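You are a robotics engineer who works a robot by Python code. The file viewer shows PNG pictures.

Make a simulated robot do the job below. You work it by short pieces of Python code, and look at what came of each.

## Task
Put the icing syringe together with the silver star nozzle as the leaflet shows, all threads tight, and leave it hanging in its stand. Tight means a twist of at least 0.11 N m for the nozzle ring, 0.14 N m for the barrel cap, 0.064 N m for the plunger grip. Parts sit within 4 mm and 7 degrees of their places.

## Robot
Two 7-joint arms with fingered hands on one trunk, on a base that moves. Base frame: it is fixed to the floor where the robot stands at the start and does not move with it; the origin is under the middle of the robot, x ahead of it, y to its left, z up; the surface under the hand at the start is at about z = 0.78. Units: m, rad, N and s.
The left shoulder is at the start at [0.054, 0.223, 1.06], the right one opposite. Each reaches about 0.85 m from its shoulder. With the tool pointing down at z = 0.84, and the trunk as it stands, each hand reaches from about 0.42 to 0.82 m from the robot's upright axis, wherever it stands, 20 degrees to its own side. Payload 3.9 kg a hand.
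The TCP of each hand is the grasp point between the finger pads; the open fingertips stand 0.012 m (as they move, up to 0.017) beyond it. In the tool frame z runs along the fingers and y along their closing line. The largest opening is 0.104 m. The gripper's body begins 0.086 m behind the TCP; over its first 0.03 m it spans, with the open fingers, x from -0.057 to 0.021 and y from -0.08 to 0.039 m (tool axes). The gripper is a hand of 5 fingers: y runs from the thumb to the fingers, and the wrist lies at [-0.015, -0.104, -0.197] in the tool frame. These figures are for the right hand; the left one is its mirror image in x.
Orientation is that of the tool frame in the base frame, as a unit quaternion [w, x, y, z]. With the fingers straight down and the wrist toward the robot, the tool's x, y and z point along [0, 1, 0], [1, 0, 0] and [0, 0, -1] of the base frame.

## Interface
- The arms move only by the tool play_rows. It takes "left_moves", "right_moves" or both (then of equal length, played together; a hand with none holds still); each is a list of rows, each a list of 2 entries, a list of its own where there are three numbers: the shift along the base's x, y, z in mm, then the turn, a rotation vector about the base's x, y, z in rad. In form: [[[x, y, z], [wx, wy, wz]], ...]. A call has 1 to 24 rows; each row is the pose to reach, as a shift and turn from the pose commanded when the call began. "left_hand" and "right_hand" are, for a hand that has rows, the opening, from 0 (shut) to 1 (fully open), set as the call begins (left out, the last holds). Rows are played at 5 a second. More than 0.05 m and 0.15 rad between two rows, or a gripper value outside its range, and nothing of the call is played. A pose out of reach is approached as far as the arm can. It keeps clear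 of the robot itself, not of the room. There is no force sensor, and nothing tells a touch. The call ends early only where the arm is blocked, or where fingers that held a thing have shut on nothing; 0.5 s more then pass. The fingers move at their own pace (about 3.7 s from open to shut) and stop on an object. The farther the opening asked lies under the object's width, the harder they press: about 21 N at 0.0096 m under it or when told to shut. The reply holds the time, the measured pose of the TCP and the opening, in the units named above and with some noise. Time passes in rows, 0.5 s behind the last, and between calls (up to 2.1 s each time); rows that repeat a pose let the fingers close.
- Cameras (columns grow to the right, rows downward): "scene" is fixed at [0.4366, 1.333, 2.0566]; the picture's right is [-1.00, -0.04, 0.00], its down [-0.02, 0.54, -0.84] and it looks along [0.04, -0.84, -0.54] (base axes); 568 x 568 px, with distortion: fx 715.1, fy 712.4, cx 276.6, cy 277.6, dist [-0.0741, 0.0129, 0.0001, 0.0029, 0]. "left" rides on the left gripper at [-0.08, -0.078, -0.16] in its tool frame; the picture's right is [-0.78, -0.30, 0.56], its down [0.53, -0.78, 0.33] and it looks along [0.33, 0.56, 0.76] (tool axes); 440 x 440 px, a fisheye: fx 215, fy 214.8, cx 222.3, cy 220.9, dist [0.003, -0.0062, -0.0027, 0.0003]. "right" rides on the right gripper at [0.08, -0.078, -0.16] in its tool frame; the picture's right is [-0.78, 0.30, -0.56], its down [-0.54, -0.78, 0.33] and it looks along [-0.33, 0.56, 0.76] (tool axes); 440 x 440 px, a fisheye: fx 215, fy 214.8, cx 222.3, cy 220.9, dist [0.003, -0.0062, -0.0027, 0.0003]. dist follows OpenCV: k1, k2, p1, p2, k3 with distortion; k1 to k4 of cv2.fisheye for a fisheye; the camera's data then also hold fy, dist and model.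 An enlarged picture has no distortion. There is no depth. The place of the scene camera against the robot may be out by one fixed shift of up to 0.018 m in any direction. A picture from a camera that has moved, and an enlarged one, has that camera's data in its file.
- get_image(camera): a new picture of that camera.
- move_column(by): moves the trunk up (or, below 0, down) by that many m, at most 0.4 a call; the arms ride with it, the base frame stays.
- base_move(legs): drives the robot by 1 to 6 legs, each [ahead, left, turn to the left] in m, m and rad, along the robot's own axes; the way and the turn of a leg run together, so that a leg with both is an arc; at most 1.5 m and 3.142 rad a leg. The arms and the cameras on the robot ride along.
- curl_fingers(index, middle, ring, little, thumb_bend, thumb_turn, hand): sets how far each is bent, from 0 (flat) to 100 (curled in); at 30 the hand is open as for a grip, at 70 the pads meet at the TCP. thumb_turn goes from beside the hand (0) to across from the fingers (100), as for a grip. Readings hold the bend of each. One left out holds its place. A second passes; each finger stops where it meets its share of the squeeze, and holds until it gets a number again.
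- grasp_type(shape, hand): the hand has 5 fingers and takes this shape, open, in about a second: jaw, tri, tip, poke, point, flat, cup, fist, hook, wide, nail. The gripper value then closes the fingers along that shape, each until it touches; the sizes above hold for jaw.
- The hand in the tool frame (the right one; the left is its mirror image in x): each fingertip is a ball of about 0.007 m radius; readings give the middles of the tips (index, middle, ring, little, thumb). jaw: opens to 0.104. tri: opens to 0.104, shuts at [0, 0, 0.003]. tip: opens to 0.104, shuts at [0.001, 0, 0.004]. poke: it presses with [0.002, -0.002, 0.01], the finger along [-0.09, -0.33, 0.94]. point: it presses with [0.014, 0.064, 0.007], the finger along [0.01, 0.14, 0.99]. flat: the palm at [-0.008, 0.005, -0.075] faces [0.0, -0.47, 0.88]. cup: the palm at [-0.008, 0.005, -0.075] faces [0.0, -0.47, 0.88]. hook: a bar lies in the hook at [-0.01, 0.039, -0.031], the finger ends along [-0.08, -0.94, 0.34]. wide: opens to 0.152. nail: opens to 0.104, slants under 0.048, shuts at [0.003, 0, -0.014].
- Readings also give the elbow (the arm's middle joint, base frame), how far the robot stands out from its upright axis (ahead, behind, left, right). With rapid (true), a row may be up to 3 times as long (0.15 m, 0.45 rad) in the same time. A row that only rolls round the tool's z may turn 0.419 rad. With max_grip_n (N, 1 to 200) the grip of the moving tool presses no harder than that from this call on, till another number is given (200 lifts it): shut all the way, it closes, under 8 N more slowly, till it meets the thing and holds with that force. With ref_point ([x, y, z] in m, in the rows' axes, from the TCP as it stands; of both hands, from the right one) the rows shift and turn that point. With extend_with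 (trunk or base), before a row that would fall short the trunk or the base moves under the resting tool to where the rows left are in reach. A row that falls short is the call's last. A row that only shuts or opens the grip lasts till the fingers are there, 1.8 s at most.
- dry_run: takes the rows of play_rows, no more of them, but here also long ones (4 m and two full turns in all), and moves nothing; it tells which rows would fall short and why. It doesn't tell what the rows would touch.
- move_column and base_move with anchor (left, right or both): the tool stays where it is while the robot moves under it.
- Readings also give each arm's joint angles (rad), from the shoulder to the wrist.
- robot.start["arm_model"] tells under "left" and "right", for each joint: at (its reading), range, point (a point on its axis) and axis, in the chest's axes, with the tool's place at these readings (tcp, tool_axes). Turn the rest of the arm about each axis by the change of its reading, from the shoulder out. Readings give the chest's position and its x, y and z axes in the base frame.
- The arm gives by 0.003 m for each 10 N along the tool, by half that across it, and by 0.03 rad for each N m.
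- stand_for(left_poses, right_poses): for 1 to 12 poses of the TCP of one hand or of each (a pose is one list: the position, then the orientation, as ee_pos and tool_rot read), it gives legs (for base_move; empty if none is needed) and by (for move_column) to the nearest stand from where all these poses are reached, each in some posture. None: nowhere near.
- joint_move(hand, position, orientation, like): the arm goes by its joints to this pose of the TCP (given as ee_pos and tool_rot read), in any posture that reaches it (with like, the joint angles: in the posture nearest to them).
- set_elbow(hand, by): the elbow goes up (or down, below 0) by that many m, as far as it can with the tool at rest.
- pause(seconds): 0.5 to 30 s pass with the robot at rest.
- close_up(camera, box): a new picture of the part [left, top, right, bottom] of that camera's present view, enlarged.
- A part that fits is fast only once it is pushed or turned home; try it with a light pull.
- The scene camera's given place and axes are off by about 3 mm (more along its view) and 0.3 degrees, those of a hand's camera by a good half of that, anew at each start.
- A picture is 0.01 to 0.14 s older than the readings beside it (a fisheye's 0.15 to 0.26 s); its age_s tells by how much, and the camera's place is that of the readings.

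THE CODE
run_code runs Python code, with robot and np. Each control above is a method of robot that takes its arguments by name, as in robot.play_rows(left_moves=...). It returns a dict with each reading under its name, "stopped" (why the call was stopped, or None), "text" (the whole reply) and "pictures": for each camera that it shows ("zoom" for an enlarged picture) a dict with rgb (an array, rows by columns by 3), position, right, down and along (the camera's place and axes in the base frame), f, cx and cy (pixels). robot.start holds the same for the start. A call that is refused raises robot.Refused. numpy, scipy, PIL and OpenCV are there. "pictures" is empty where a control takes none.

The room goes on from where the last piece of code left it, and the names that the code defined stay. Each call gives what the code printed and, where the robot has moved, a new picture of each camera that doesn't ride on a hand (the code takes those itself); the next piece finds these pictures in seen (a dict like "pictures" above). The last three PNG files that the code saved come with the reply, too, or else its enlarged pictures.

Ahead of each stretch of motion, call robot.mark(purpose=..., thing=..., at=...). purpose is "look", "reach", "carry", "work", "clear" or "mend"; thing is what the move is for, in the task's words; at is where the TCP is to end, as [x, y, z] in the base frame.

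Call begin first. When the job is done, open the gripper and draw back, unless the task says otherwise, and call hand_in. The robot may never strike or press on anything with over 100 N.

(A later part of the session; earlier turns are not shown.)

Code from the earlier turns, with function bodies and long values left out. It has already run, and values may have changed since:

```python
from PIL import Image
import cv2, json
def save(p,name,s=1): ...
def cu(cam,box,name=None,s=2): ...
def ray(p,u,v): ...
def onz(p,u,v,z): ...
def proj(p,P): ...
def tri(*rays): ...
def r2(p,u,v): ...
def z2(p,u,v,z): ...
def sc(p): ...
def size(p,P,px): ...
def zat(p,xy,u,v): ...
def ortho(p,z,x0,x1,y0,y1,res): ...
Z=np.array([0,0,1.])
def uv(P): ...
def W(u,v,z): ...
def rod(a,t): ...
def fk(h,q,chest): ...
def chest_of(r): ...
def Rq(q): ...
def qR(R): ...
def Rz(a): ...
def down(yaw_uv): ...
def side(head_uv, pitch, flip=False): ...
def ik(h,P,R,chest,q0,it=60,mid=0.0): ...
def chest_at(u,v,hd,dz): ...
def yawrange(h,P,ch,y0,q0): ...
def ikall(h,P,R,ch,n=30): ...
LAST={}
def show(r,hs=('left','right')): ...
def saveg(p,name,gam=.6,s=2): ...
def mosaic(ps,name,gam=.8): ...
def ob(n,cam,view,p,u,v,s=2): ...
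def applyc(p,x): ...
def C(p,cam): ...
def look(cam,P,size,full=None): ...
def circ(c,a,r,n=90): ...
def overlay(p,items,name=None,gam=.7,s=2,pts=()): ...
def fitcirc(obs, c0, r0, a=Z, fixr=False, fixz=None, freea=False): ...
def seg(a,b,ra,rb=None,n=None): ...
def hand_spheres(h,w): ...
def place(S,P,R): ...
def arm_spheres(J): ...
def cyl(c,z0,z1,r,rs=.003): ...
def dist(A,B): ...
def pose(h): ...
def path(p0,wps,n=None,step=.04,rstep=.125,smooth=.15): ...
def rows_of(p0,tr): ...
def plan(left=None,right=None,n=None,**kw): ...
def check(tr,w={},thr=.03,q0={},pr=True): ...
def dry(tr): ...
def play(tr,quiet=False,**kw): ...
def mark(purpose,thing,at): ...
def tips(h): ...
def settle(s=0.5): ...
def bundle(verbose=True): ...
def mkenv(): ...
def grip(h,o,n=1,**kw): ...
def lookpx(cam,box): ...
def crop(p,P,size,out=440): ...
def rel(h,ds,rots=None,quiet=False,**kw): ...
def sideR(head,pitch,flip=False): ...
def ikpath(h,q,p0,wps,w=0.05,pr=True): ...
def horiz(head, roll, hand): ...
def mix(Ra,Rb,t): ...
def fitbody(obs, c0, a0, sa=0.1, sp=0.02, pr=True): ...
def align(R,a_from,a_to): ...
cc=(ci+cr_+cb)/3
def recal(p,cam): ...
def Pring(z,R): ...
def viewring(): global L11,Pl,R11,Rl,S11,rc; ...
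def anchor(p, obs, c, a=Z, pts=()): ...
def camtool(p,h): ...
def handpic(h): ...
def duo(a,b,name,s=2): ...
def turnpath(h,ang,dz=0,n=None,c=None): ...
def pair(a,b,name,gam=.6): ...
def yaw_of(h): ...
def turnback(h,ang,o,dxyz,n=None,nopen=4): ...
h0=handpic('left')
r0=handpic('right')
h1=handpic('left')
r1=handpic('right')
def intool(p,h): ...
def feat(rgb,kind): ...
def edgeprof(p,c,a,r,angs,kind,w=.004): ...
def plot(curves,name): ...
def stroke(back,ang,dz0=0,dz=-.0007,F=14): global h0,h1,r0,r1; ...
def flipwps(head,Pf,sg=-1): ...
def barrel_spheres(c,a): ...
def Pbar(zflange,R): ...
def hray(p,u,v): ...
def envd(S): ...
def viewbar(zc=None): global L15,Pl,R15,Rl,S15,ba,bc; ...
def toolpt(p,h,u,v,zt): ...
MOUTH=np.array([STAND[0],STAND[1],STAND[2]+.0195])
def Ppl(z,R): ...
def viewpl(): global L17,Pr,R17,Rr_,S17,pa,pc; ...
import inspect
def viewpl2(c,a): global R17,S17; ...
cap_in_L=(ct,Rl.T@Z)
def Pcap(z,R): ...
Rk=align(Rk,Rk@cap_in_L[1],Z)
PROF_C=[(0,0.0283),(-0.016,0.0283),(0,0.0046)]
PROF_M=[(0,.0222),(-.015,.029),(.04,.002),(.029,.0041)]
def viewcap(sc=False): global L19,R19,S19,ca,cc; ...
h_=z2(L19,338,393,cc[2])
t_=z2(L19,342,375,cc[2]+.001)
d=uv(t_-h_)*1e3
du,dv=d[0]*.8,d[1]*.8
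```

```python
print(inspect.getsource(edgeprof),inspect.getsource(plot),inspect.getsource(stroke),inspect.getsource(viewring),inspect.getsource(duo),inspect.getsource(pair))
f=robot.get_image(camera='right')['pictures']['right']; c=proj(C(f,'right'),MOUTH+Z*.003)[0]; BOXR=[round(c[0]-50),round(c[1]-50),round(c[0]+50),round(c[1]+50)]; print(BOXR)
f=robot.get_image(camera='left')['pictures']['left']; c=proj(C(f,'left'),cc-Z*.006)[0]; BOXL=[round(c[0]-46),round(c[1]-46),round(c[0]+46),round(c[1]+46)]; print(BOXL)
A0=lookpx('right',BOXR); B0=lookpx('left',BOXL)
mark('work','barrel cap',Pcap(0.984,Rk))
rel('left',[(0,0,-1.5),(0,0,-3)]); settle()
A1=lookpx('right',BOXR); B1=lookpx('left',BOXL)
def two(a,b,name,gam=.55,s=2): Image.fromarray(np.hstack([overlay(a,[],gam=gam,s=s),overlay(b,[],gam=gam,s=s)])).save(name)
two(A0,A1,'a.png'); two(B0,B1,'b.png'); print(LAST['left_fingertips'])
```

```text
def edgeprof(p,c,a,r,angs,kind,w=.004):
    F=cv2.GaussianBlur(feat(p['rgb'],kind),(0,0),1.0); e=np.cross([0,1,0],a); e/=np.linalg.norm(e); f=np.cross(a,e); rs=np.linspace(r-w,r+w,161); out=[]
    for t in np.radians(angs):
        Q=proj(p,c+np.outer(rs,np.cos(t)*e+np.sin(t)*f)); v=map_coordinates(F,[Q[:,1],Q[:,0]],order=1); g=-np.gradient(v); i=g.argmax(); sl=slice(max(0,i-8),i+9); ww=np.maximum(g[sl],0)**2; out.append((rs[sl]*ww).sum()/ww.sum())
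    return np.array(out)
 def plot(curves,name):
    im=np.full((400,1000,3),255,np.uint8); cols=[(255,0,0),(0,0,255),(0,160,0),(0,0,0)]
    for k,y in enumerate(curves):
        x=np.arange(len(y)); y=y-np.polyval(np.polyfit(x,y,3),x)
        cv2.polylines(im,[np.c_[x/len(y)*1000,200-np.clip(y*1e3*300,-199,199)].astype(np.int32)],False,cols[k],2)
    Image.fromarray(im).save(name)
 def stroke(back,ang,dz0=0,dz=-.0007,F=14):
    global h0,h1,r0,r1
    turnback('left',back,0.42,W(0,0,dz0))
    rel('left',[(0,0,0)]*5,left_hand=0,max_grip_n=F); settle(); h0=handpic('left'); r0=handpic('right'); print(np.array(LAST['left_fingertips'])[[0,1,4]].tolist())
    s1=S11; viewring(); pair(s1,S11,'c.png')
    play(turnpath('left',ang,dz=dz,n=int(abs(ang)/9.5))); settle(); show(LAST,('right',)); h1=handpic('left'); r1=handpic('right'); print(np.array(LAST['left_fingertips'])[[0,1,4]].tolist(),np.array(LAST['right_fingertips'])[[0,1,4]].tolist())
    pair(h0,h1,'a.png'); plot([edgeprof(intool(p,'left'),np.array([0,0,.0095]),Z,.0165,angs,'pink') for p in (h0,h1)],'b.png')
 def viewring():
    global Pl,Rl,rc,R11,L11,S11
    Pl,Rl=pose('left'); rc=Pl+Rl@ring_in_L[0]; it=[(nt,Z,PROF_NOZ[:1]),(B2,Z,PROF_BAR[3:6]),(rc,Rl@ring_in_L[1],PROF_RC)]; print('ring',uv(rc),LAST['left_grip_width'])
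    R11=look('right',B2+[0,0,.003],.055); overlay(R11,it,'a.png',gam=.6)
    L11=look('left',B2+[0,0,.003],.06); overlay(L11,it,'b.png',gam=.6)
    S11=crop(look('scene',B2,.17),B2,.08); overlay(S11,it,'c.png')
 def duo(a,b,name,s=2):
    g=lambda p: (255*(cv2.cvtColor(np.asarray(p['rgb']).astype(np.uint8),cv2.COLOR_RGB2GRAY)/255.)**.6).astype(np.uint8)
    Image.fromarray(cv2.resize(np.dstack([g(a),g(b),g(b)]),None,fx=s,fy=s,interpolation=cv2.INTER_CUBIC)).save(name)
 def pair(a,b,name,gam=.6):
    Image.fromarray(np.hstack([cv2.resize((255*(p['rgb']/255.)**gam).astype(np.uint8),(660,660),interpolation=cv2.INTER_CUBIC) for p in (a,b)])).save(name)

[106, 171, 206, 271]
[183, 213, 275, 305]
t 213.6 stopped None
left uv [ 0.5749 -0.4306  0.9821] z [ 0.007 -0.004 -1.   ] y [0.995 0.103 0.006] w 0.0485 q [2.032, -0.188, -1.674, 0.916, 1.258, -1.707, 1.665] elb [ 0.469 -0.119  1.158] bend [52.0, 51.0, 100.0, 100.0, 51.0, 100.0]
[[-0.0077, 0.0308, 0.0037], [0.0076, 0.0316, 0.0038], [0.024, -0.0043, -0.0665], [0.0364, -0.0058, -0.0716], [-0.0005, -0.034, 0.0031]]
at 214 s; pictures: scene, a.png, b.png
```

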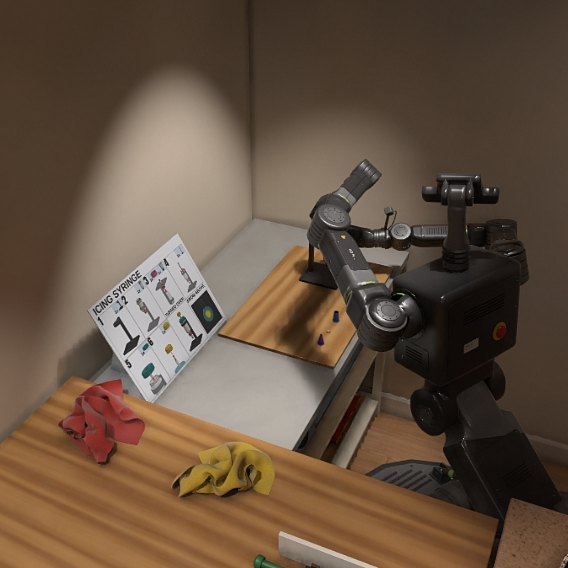

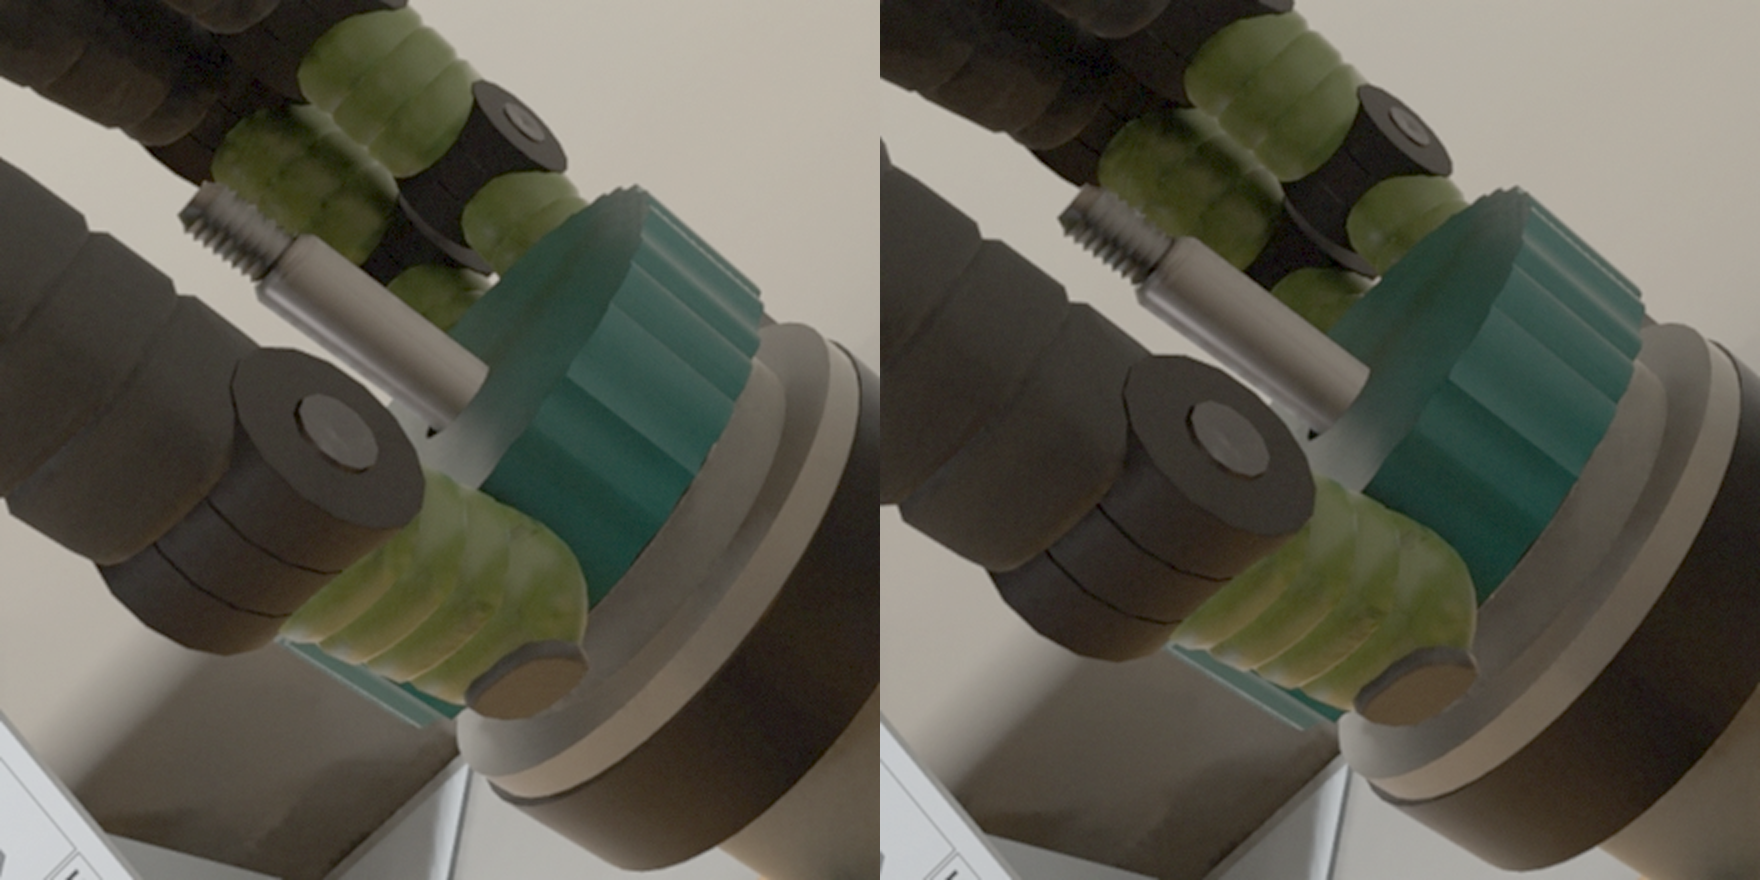

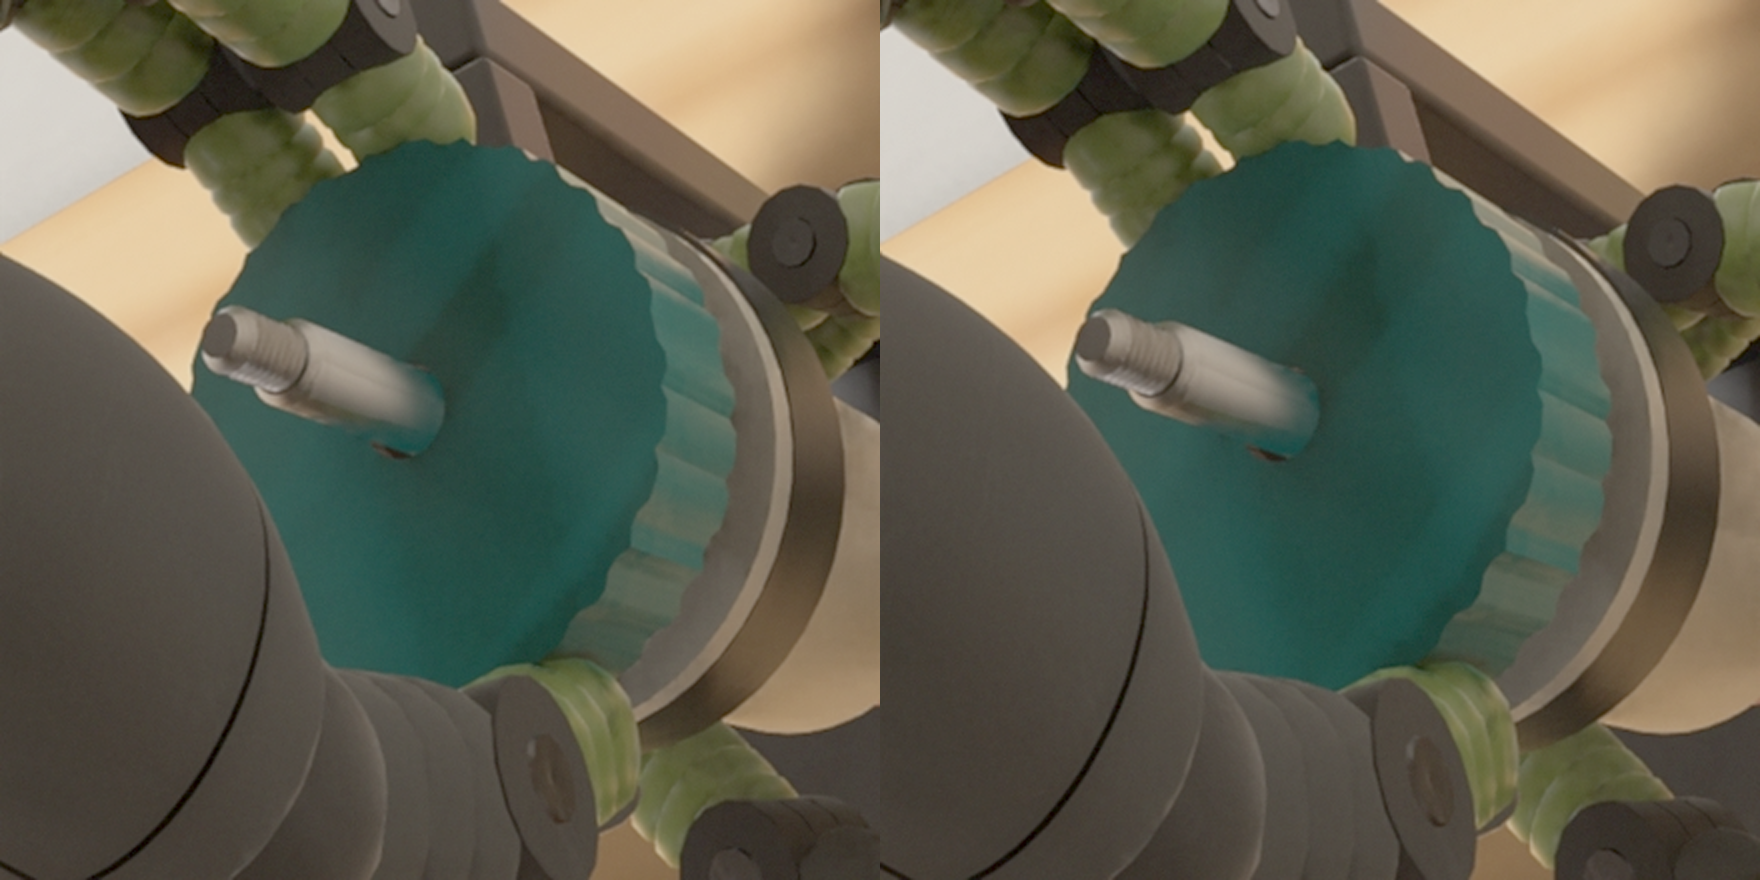

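```python
tr=turnpath('left',-130,dz=0.0,n=14); check(tr); dry(tr)
play(tr); settle(); show(LAST,('right',))
A2=lookpx('right',BOXR); B2_=lookpx('left',BOXL); two(A1,A2,'a.png'); two(B1,B2_,'b.png'); print(LAST['left_fingertips'],LAST['right_fingertips'])
```

```text
rows 14 ikerr 0.0000 {('left', 'standring'): (0.0121, 0), ('left', 'post'): (0.0116, 1), ('left', 'rod'): (0.0119, 0), ('left', 'barrel'): (-0.0001, 7), 'LR': (0.0249, 11)} {'left': [1.83, -0.07, -1.21, 0.54, 1.87, -1.49, -0.99]}
every row is in reach
left fingertips at the last pose, as now bent (base frame): [[0.341, -0.626, 0.975], [0.35, -0.639, 0.975], [0.389, -0.634, 1.045], [0.396, -0.643, 1.05], [0.4, -0.596, 0.976]]
t 217.4 stopped None
left uv [ 0.574  -0.4309  0.9803] z [-0.002 -0.002 -1.   ] y [-0.558 -0.83   0.003] w 0.0491 q [1.84, -0.051, -1.258, 0.574, 1.916, -1.47, -0.974] elb [ 0.502 -0.091  1.106] bend [52.0, 52.0, 100.0, 100.0, 51.0, 100.0]
 err mm [-0.9 -0.2 -1.8] mrad [-1. -6.  3.]
t 217.9 stopped None
right uv [ 0.5709 -0.435   0.9178] z [ 0.565  0.807 -0.172] y [ 0.819 -0.574  0.002] w 0.0365 q [1.34, 0.883, -1.424, 1.689, 2.381, -0.033, 0.391] elb [ 0.077 -0.597  0.982] bend [55.0, 55.0, 100.0, 100.0, 55.0, 100.0]
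[[-0.0077, 0.0308, 0.0037], [0.0093, 0.0307, 0.0035], [0.024, -0.0043, -0.0665], [0.0364, -0.0058, -0.0716], [-0.0015, -0.0338, 0.0028]] [[0.0091, 0.0265, 0.0036], [-0.0074, 0.0262, 0.0042], [-0.0245, -0.0049, -0.0647], [-0.0362, -0.0049, -0.0698], [0.0011, -0.0262, 0.003]]
at 218 s; pictures: scene, a.png, b.png
```

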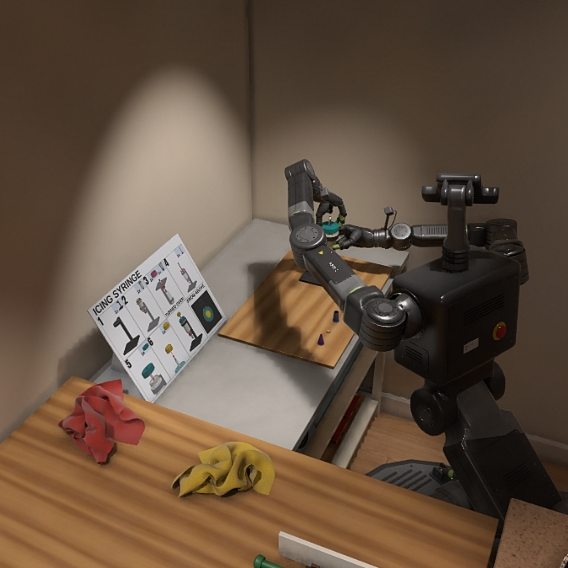

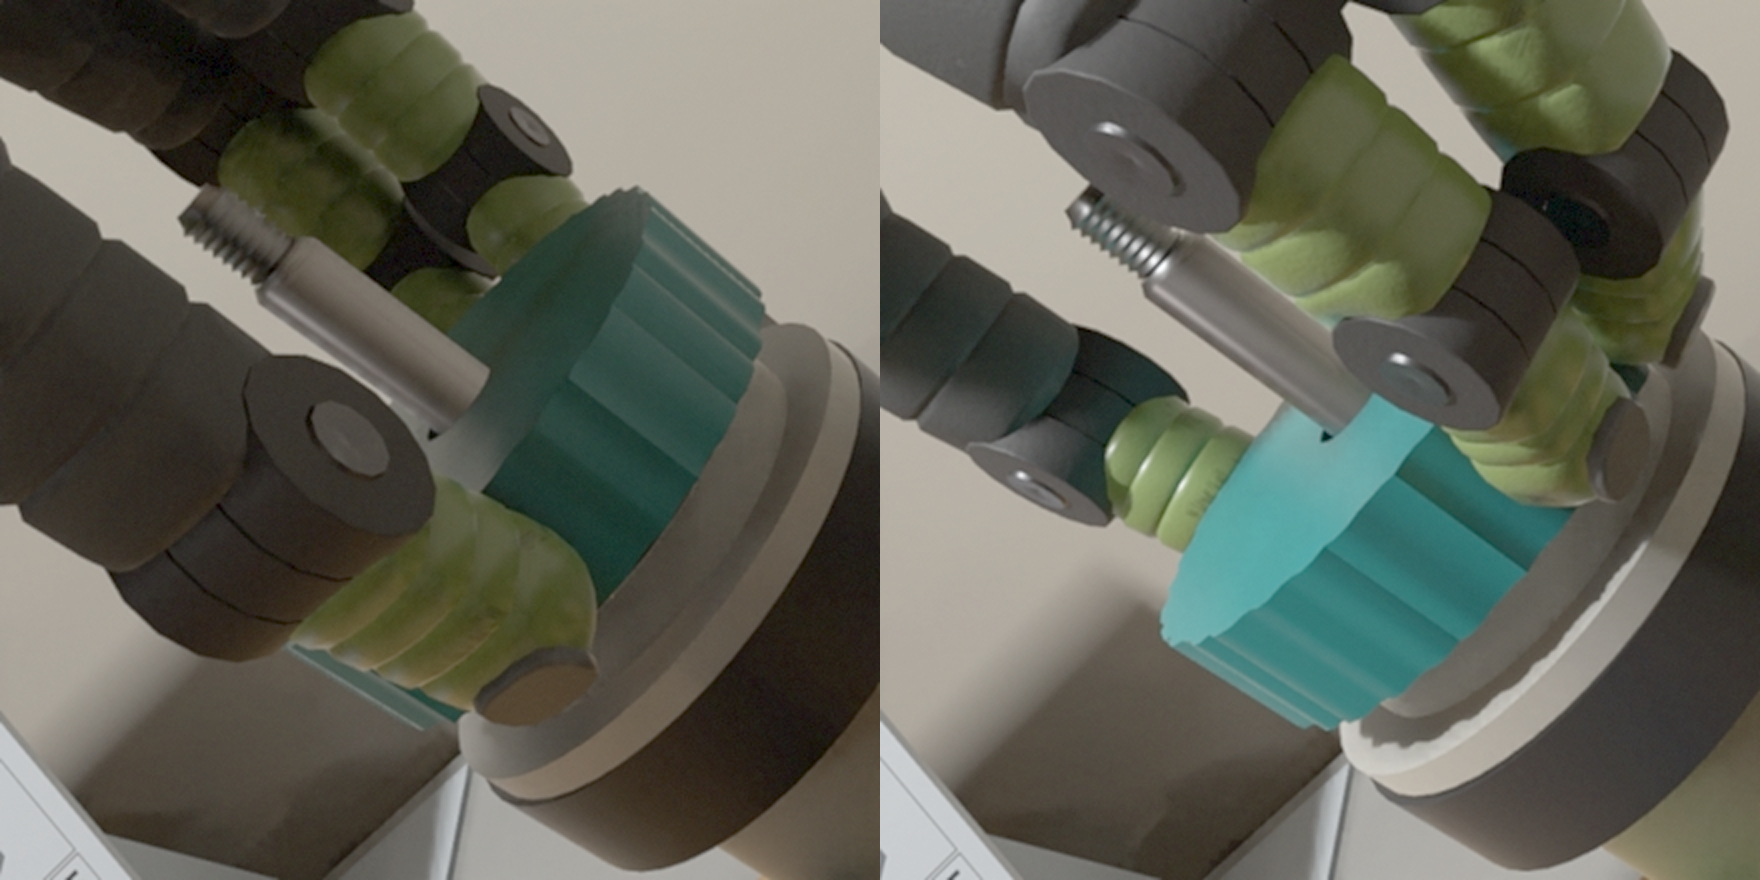

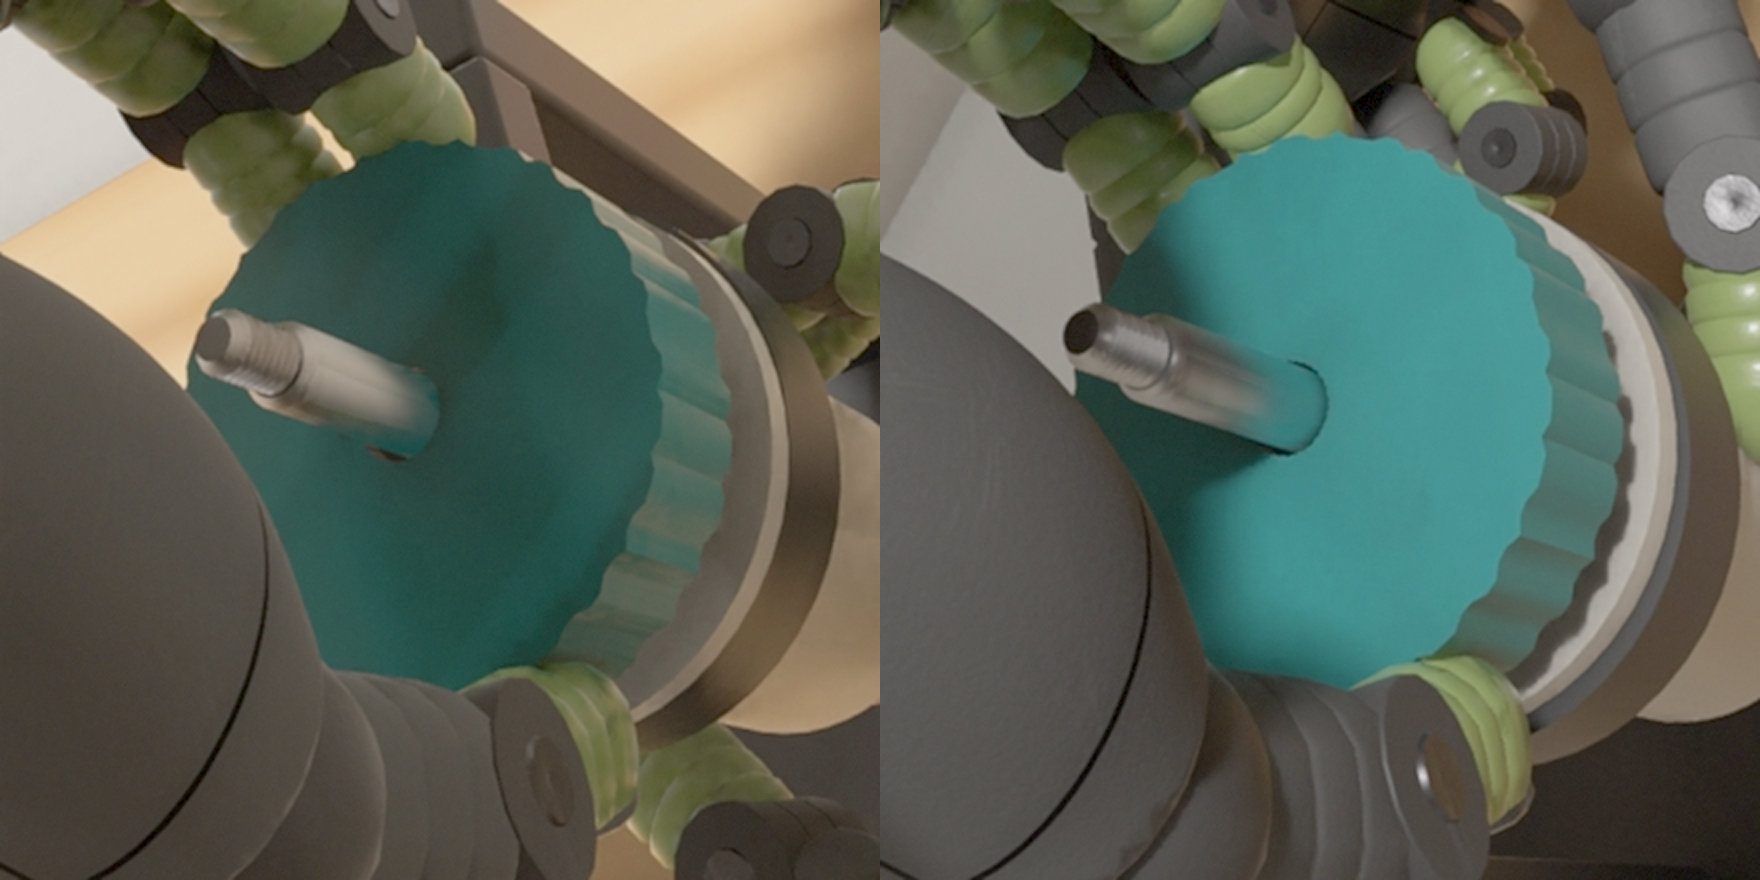

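```python
def yawr():
    return round(float(np.degrees(np.arctan2(*uv(pose('right')[1][:,2])[[1,0]]))),2)
def capstroke(back,ang,d0=(0,0,0),dz=-.001,F=10):
    global h0,h1,r0,r1
    turnback('left',back,0.6,W(*d0))
    rel('left',[(0,0,0)]*4,left_hand=0,max_grip_n=F); h0=lookpx('left',BOXL); r0=lookpx('right',BOXR); y0=yawr(); print(np.array(LAST['left_fingertips'])[[0,1,4]].tolist())
    if LAST['left_grip_width']>0.053: settle(); h0=lookpx('left',BOXL); print('waited',LAST['left_grip_width'])
    play(turnpath('left',ang,dz=dz,n=int(abs(ang)/9.5))); show(LAST,('right',)); h1=lookpx('left',BOXL); r1=lookpx('right',BOXR); print(np.array(LAST['left_fingertips'])[[0,1,4]].tolist(),np.array(LAST['right_fingertips'])[[0,1,4]].tolist(),'right heading',y0,yawr())
    two(h0,h1,'a.png',s=1.5); two(r0,r1,'b.png',s=1.5)
capstroke(128,-128,d0=(0,0,.0025))
```

```text
t 220.8 stopped None
left uv [ 0.5746 -0.4326  0.982 ] z [-0.002 -0.003 -1.   ] y [ 0.997  0.075 -0.002] w 0.062 q [2.032, -0.175, -1.662, 0.939, 1.253, -1.702, 1.649] elb [ 0.469 -0.12   1.156] bend [47.0, 46.0, 95.0, 96.0, 46.0, 99.0]
 err mm [ 0.6 -1.7 -0.8] mrad [-3.  2.  4.]
t 222.5 stopped None
left uv [ 0.5735 -0.4314  0.9823] z [-0.001 -0.002 -1.   ] y [ 0.998  0.07  -0.001] w 0.049 q [2.032, -0.175, -1.663, 0.939, 1.255, -1.7, 1.646] elb [ 0.469 -0.12   1.156] bend [51.0, 51.0, 100.0, 100.0, 52.0, 100.0]
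[[-0.0076, 0.0319, 0.0041], [0.0079, 0.0323, 0.0044], [-0.0001, -0.0325, 0.0034]]
t 225.6 stopped None
left uv [ 0.5751 -0.4307  0.9814] z [ 0.002 -0.002 -1.   ] y [-0.56  -0.829  0.001] w 0.0488 q [1.838, -0.049, -1.246, 0.578, 1.904, -1.475, -0.972] elb [ 0.505 -0.09   1.105] bend [52.0, 51.0, 100.0, 100.0, 52.0, 99.0]
 err mm [1.7 0.7 0.1] mrad [-4. -2. -1.]
t 225.6 stopped None
right uv [ 0.5712 -0.4348  0.9178] z [ 0.565  0.807 -0.171] y [ 0.819 -0.574 -0.004] w 0.0365 q [1.347, 0.885, -1.431, 1.693, 2.381, -0.03, 0.398] elb [ 0.077 -0.595  0.984] bend [55.0, 55.0, 100.0, 100.0, 55.0, 100.0]
[[-0.0089, 0.0308, 0.0036], [0.0079, 0.0323, 0.0044], [-0.0026, -0.0337, 0.003]] [[0.0088, 0.0268, 0.0037], [-0.009, 0.0257, 0.0038], [0.0018, -0.0267, 0.0027]] right heading 54.92 55.0
at 226 s; pictures: scene, a.png, b.png
```

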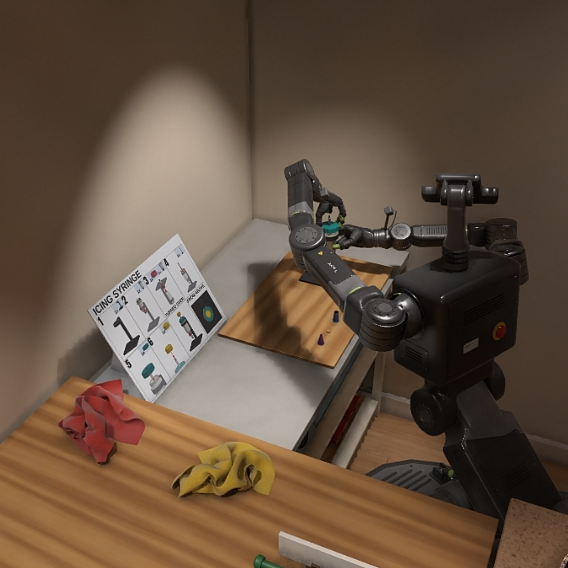

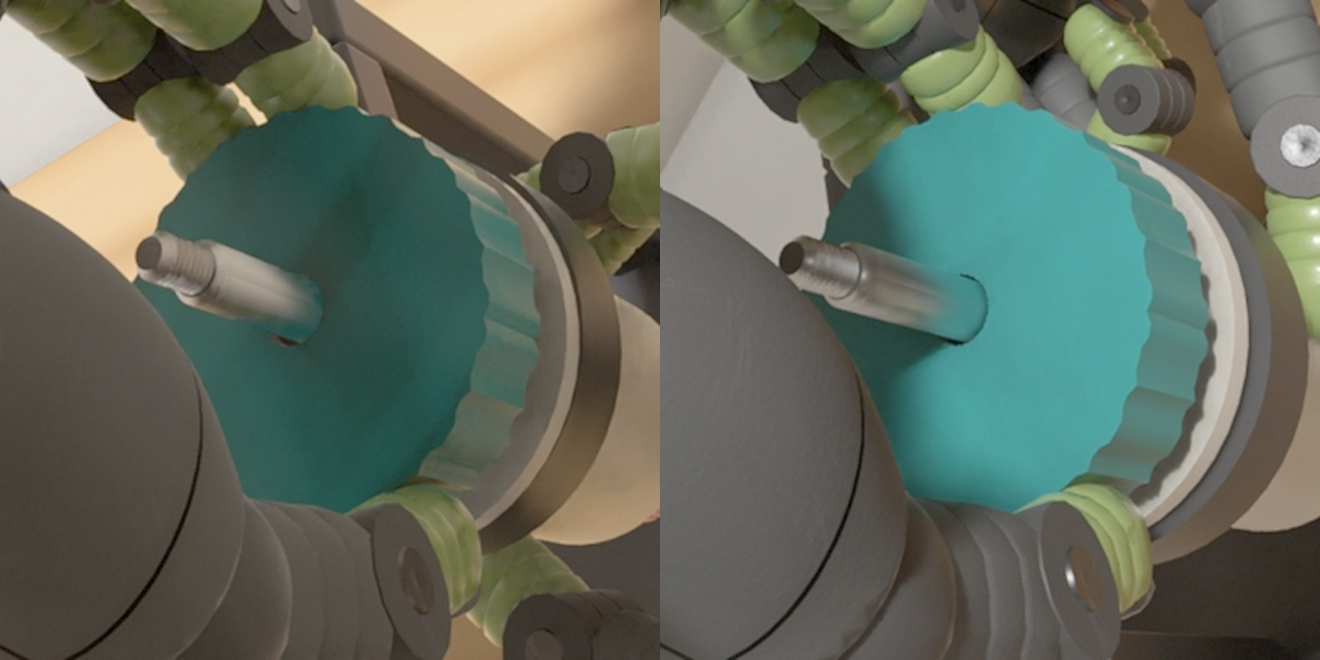

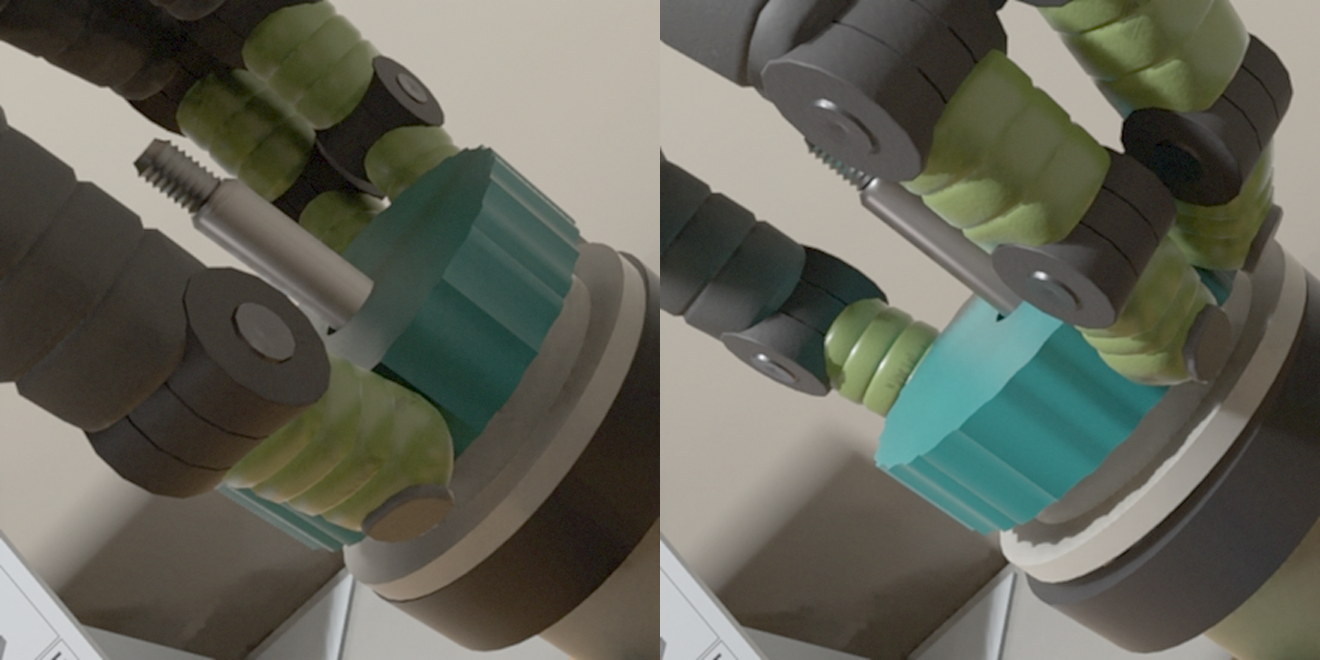

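```python
S20=look('scene',MOUTH-Z*.01,.15); overlay(S20,[(MOUTH,Z,[(-.015,.029),(-.0195,.03),(-.0335,.03),(.04,.002)])],'a.png')
L20=look('left',MOUTH-Z*.01,.1); overlay(L20,[(MOUTH,Z,[(-.015,.029),(-.0195,.03),(-.0335,.03),(.04,.002)])],'b.png')
R20=look('right',MOUTH-Z*.02,.11); overlay(R20,[(MOUTH,Z,[(-.015,.029),(-.0195,.03),(-.0335,.03),(.04,.002)])],'c.png')
```

```text
at 226 s; pictures: a.png, b.png, c.png
```

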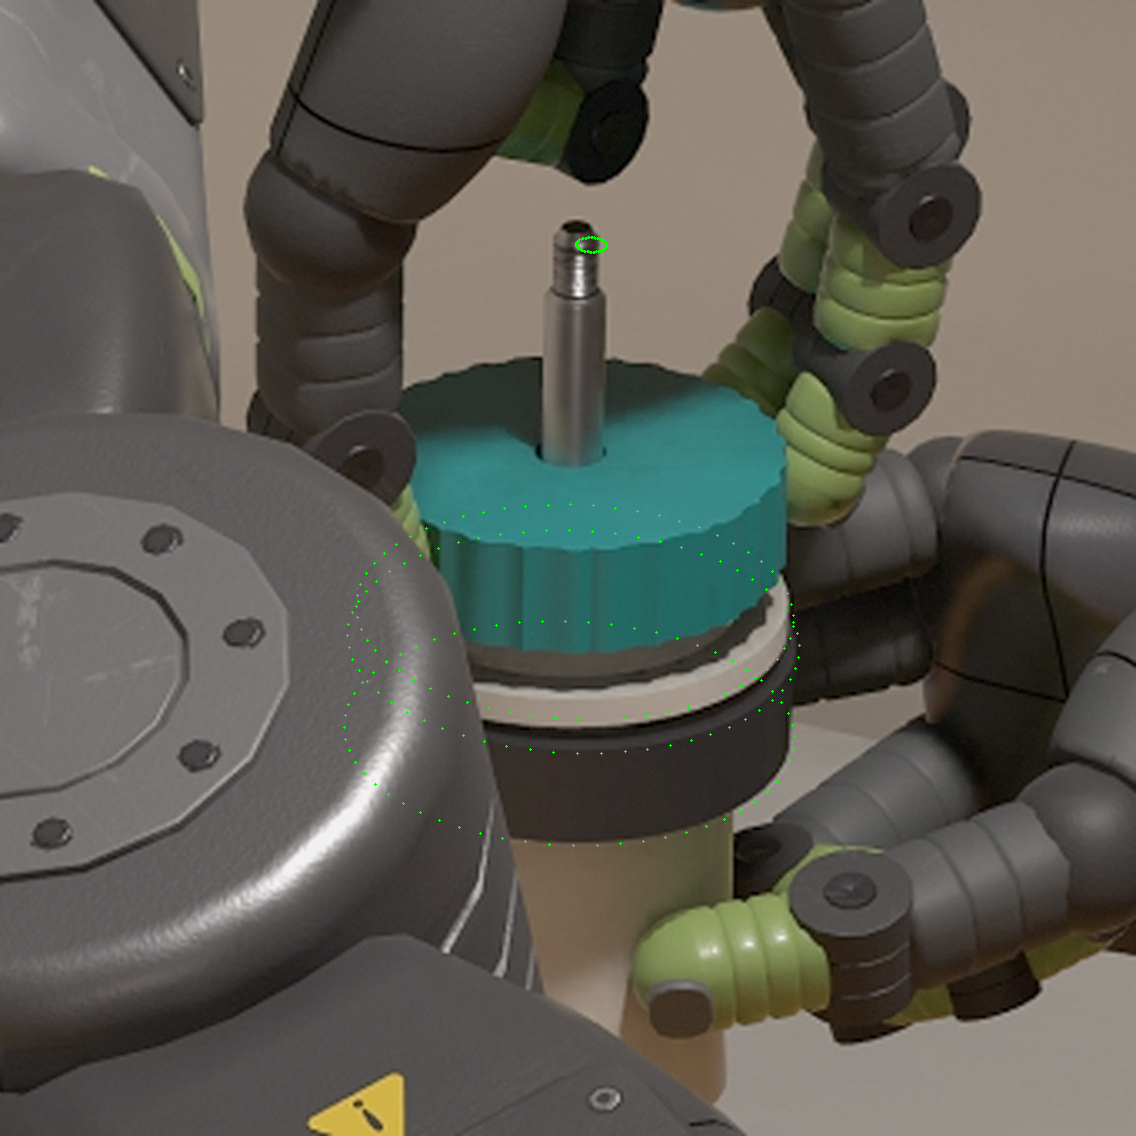

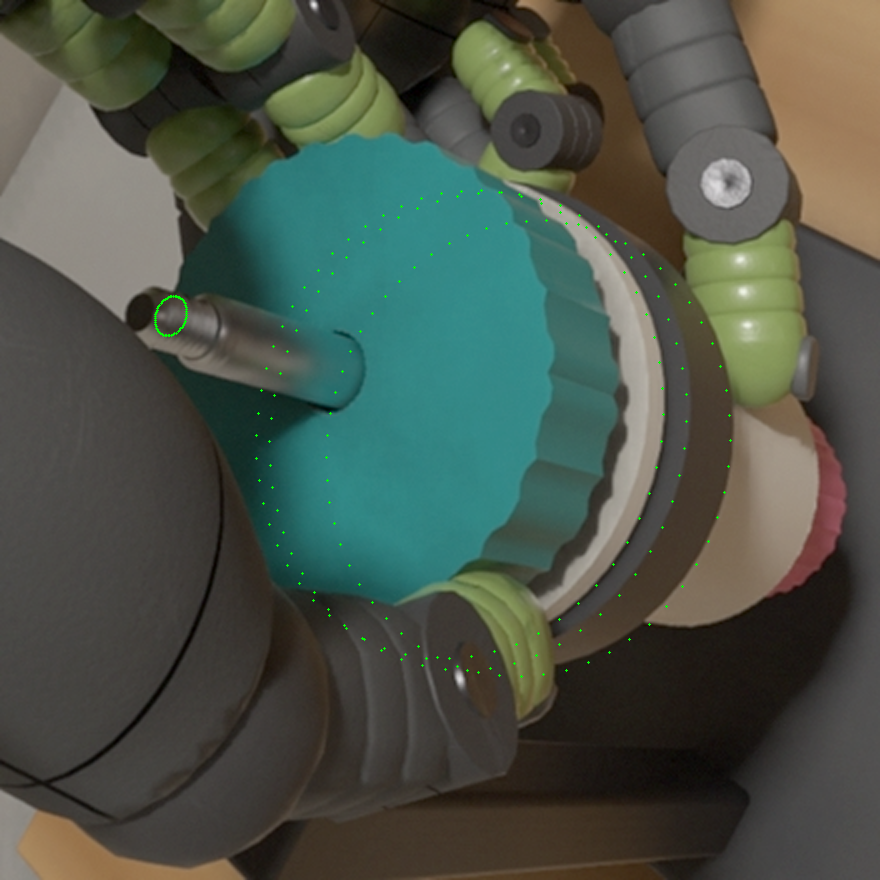

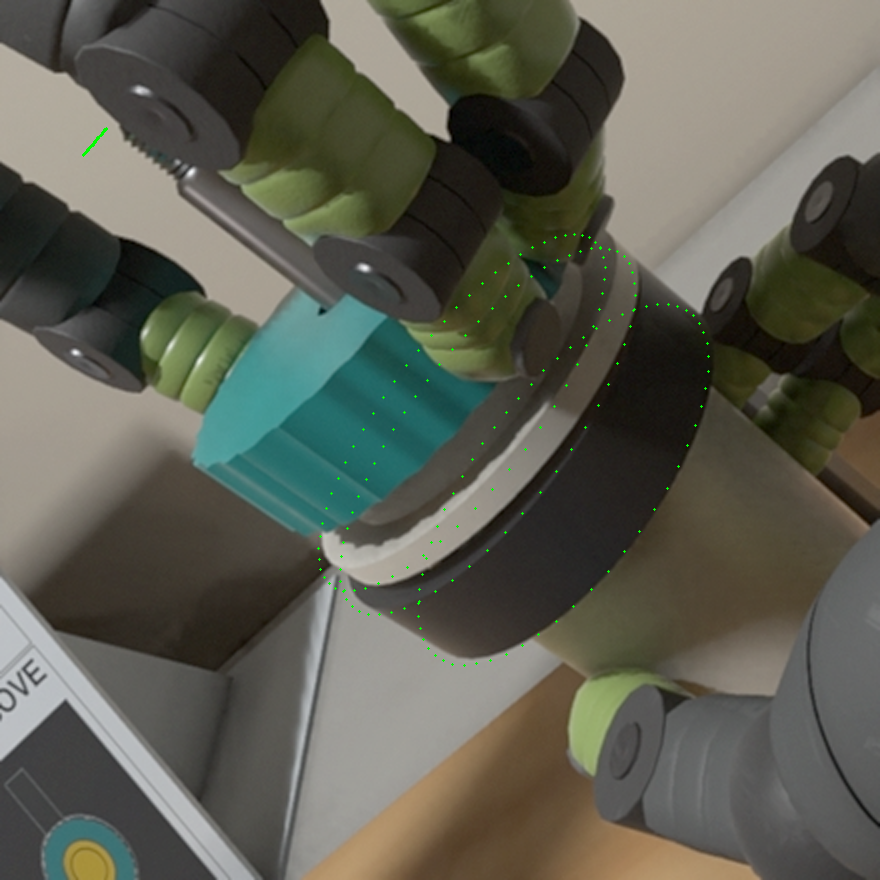

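```python
turnback('left',128,0.6,W(.0015,.0016,-.0008)); show(LAST,('right',))
h0=lookpx('left',BOXL); r0=lookpx('right',BOXR); two(B0,h0,'a.png'); two(A1,r0,'b.png')
```

```text
t 229.7 stopped None
left uv [ 0.5769 -0.4283  0.9796] z [-0.003 -0.005 -1.   ] y [ 0.997  0.075 -0.004] w 0.0641 q [2.011, -0.162, -1.635, 0.951, 1.222, -1.714, 1.646] elb [ 0.472 -0.116  1.151] bend [46.0, 46.0, 95.0, 96.0, 45.0, 100.0]
 err mm [ 0.3  0.9 -1. ] mrad [-5.  3.  6.]
t 229.7 stopped None
right uv [ 0.571  -0.4347  0.9176] z [ 0.566  0.806 -0.171] y [ 0.818 -0.575 -0.002] w 0.0367 q [1.347, 0.885, -1.431, 1.695, 2.379, -0.028, 0.398] elb [ 0.077 -0.595  0.984] bend [55.0, 55.0, 100.0, 100.0, 55.0, 100.0]
at 230 s; pictures: scene, a.png, b.png
```

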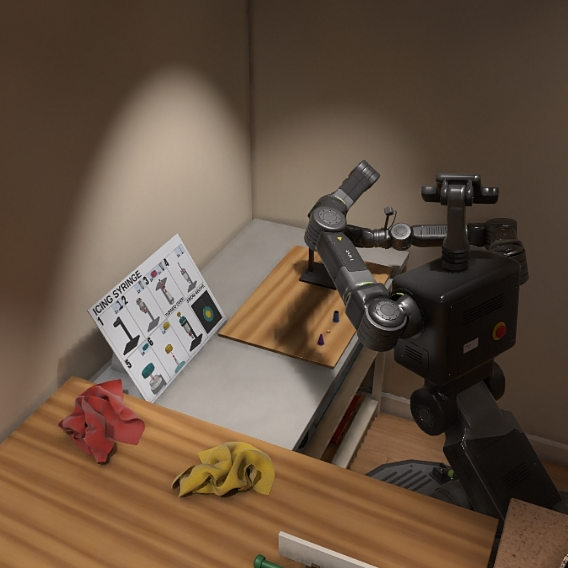

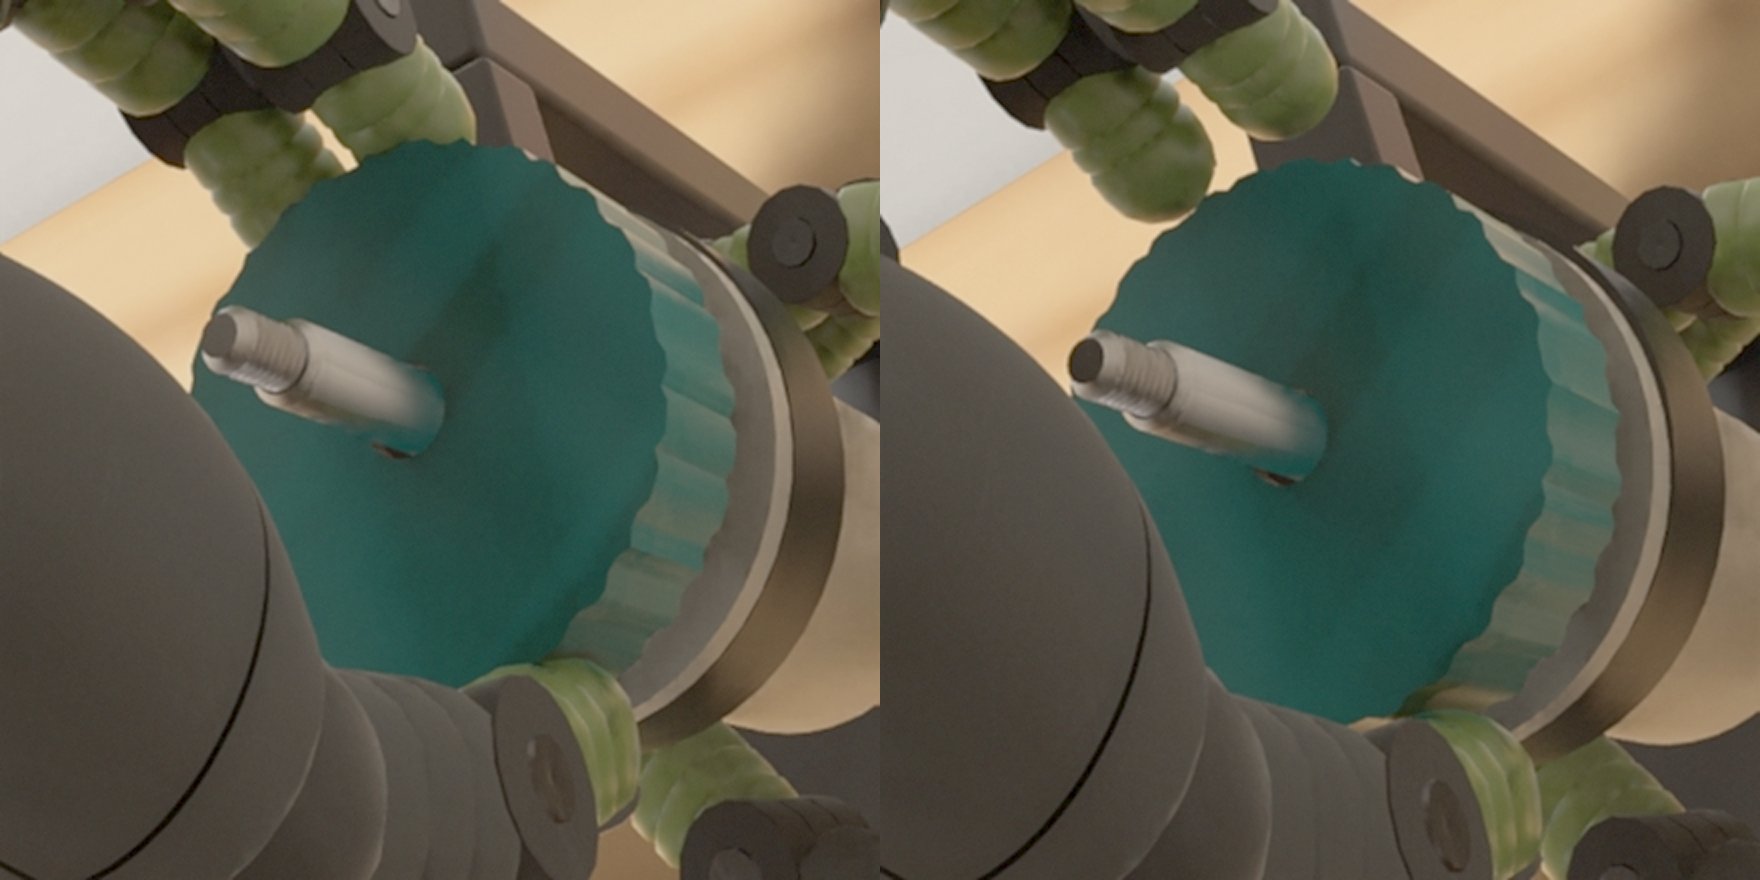

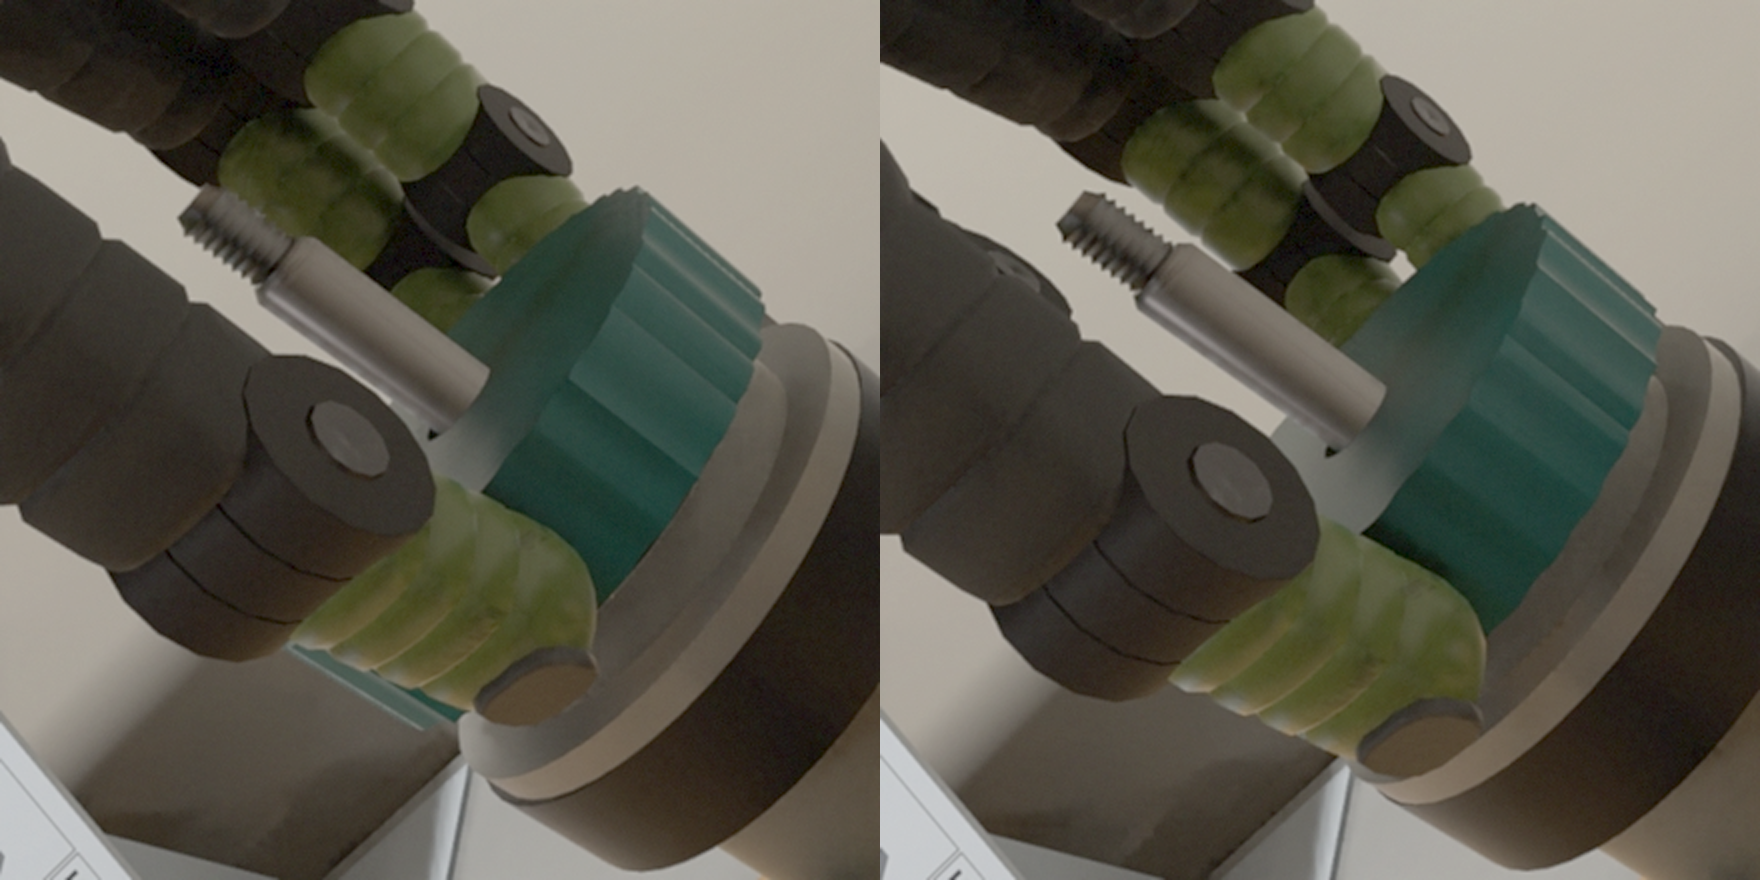

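```python
def capoff(p,ref=None):
    # shift of the cap's far outline against the first, centred grip
    def edge(p):
        rgb=cv2.GaussianBlur(p['rgb'].astype(np.float32),(0,0),1); m=((rgb[...,1]-rgb[...,0]>8)&(rgb[...,2]-rgb[...,0]>6)).astype(np.uint8)
        n,l,s,_=cv2.connectedComponentsWithStats(m); m=l==1+s[1:,4].argmax(); ys,xs=np.nonzero(m); return cv2.convexHull(np.c_[xs,ys].astype(np.int32))[:,0]
    D=np.array([[np.cos(t),np.sin(t)] for t in np.radians(np.arange(205,295,5))])
    s=[(edge(q)@D.T).max(0) for q in (ref or B0,p)]; d=np.linalg.lstsq(D,s[1]-s[0],rcond=None)[0]*2
    q=intool(p,'left'); e=z2(q,410+d[0],412+d[1],-.0046)-z2(q,410,412,-.0046); e=uv(pose('left')[1]@e)*1e3; print('px',d.round(1),'uv mm',e.round(1)); return e
h0=lookpx('left',BOXL); e=capoff(h0); two(B0,h0,'a.png',s=1.5)
```

```text
px [-1.6 19.4] uv mm [-1.8  0.7  0. ]
at 230 s; pictures: a.png
```

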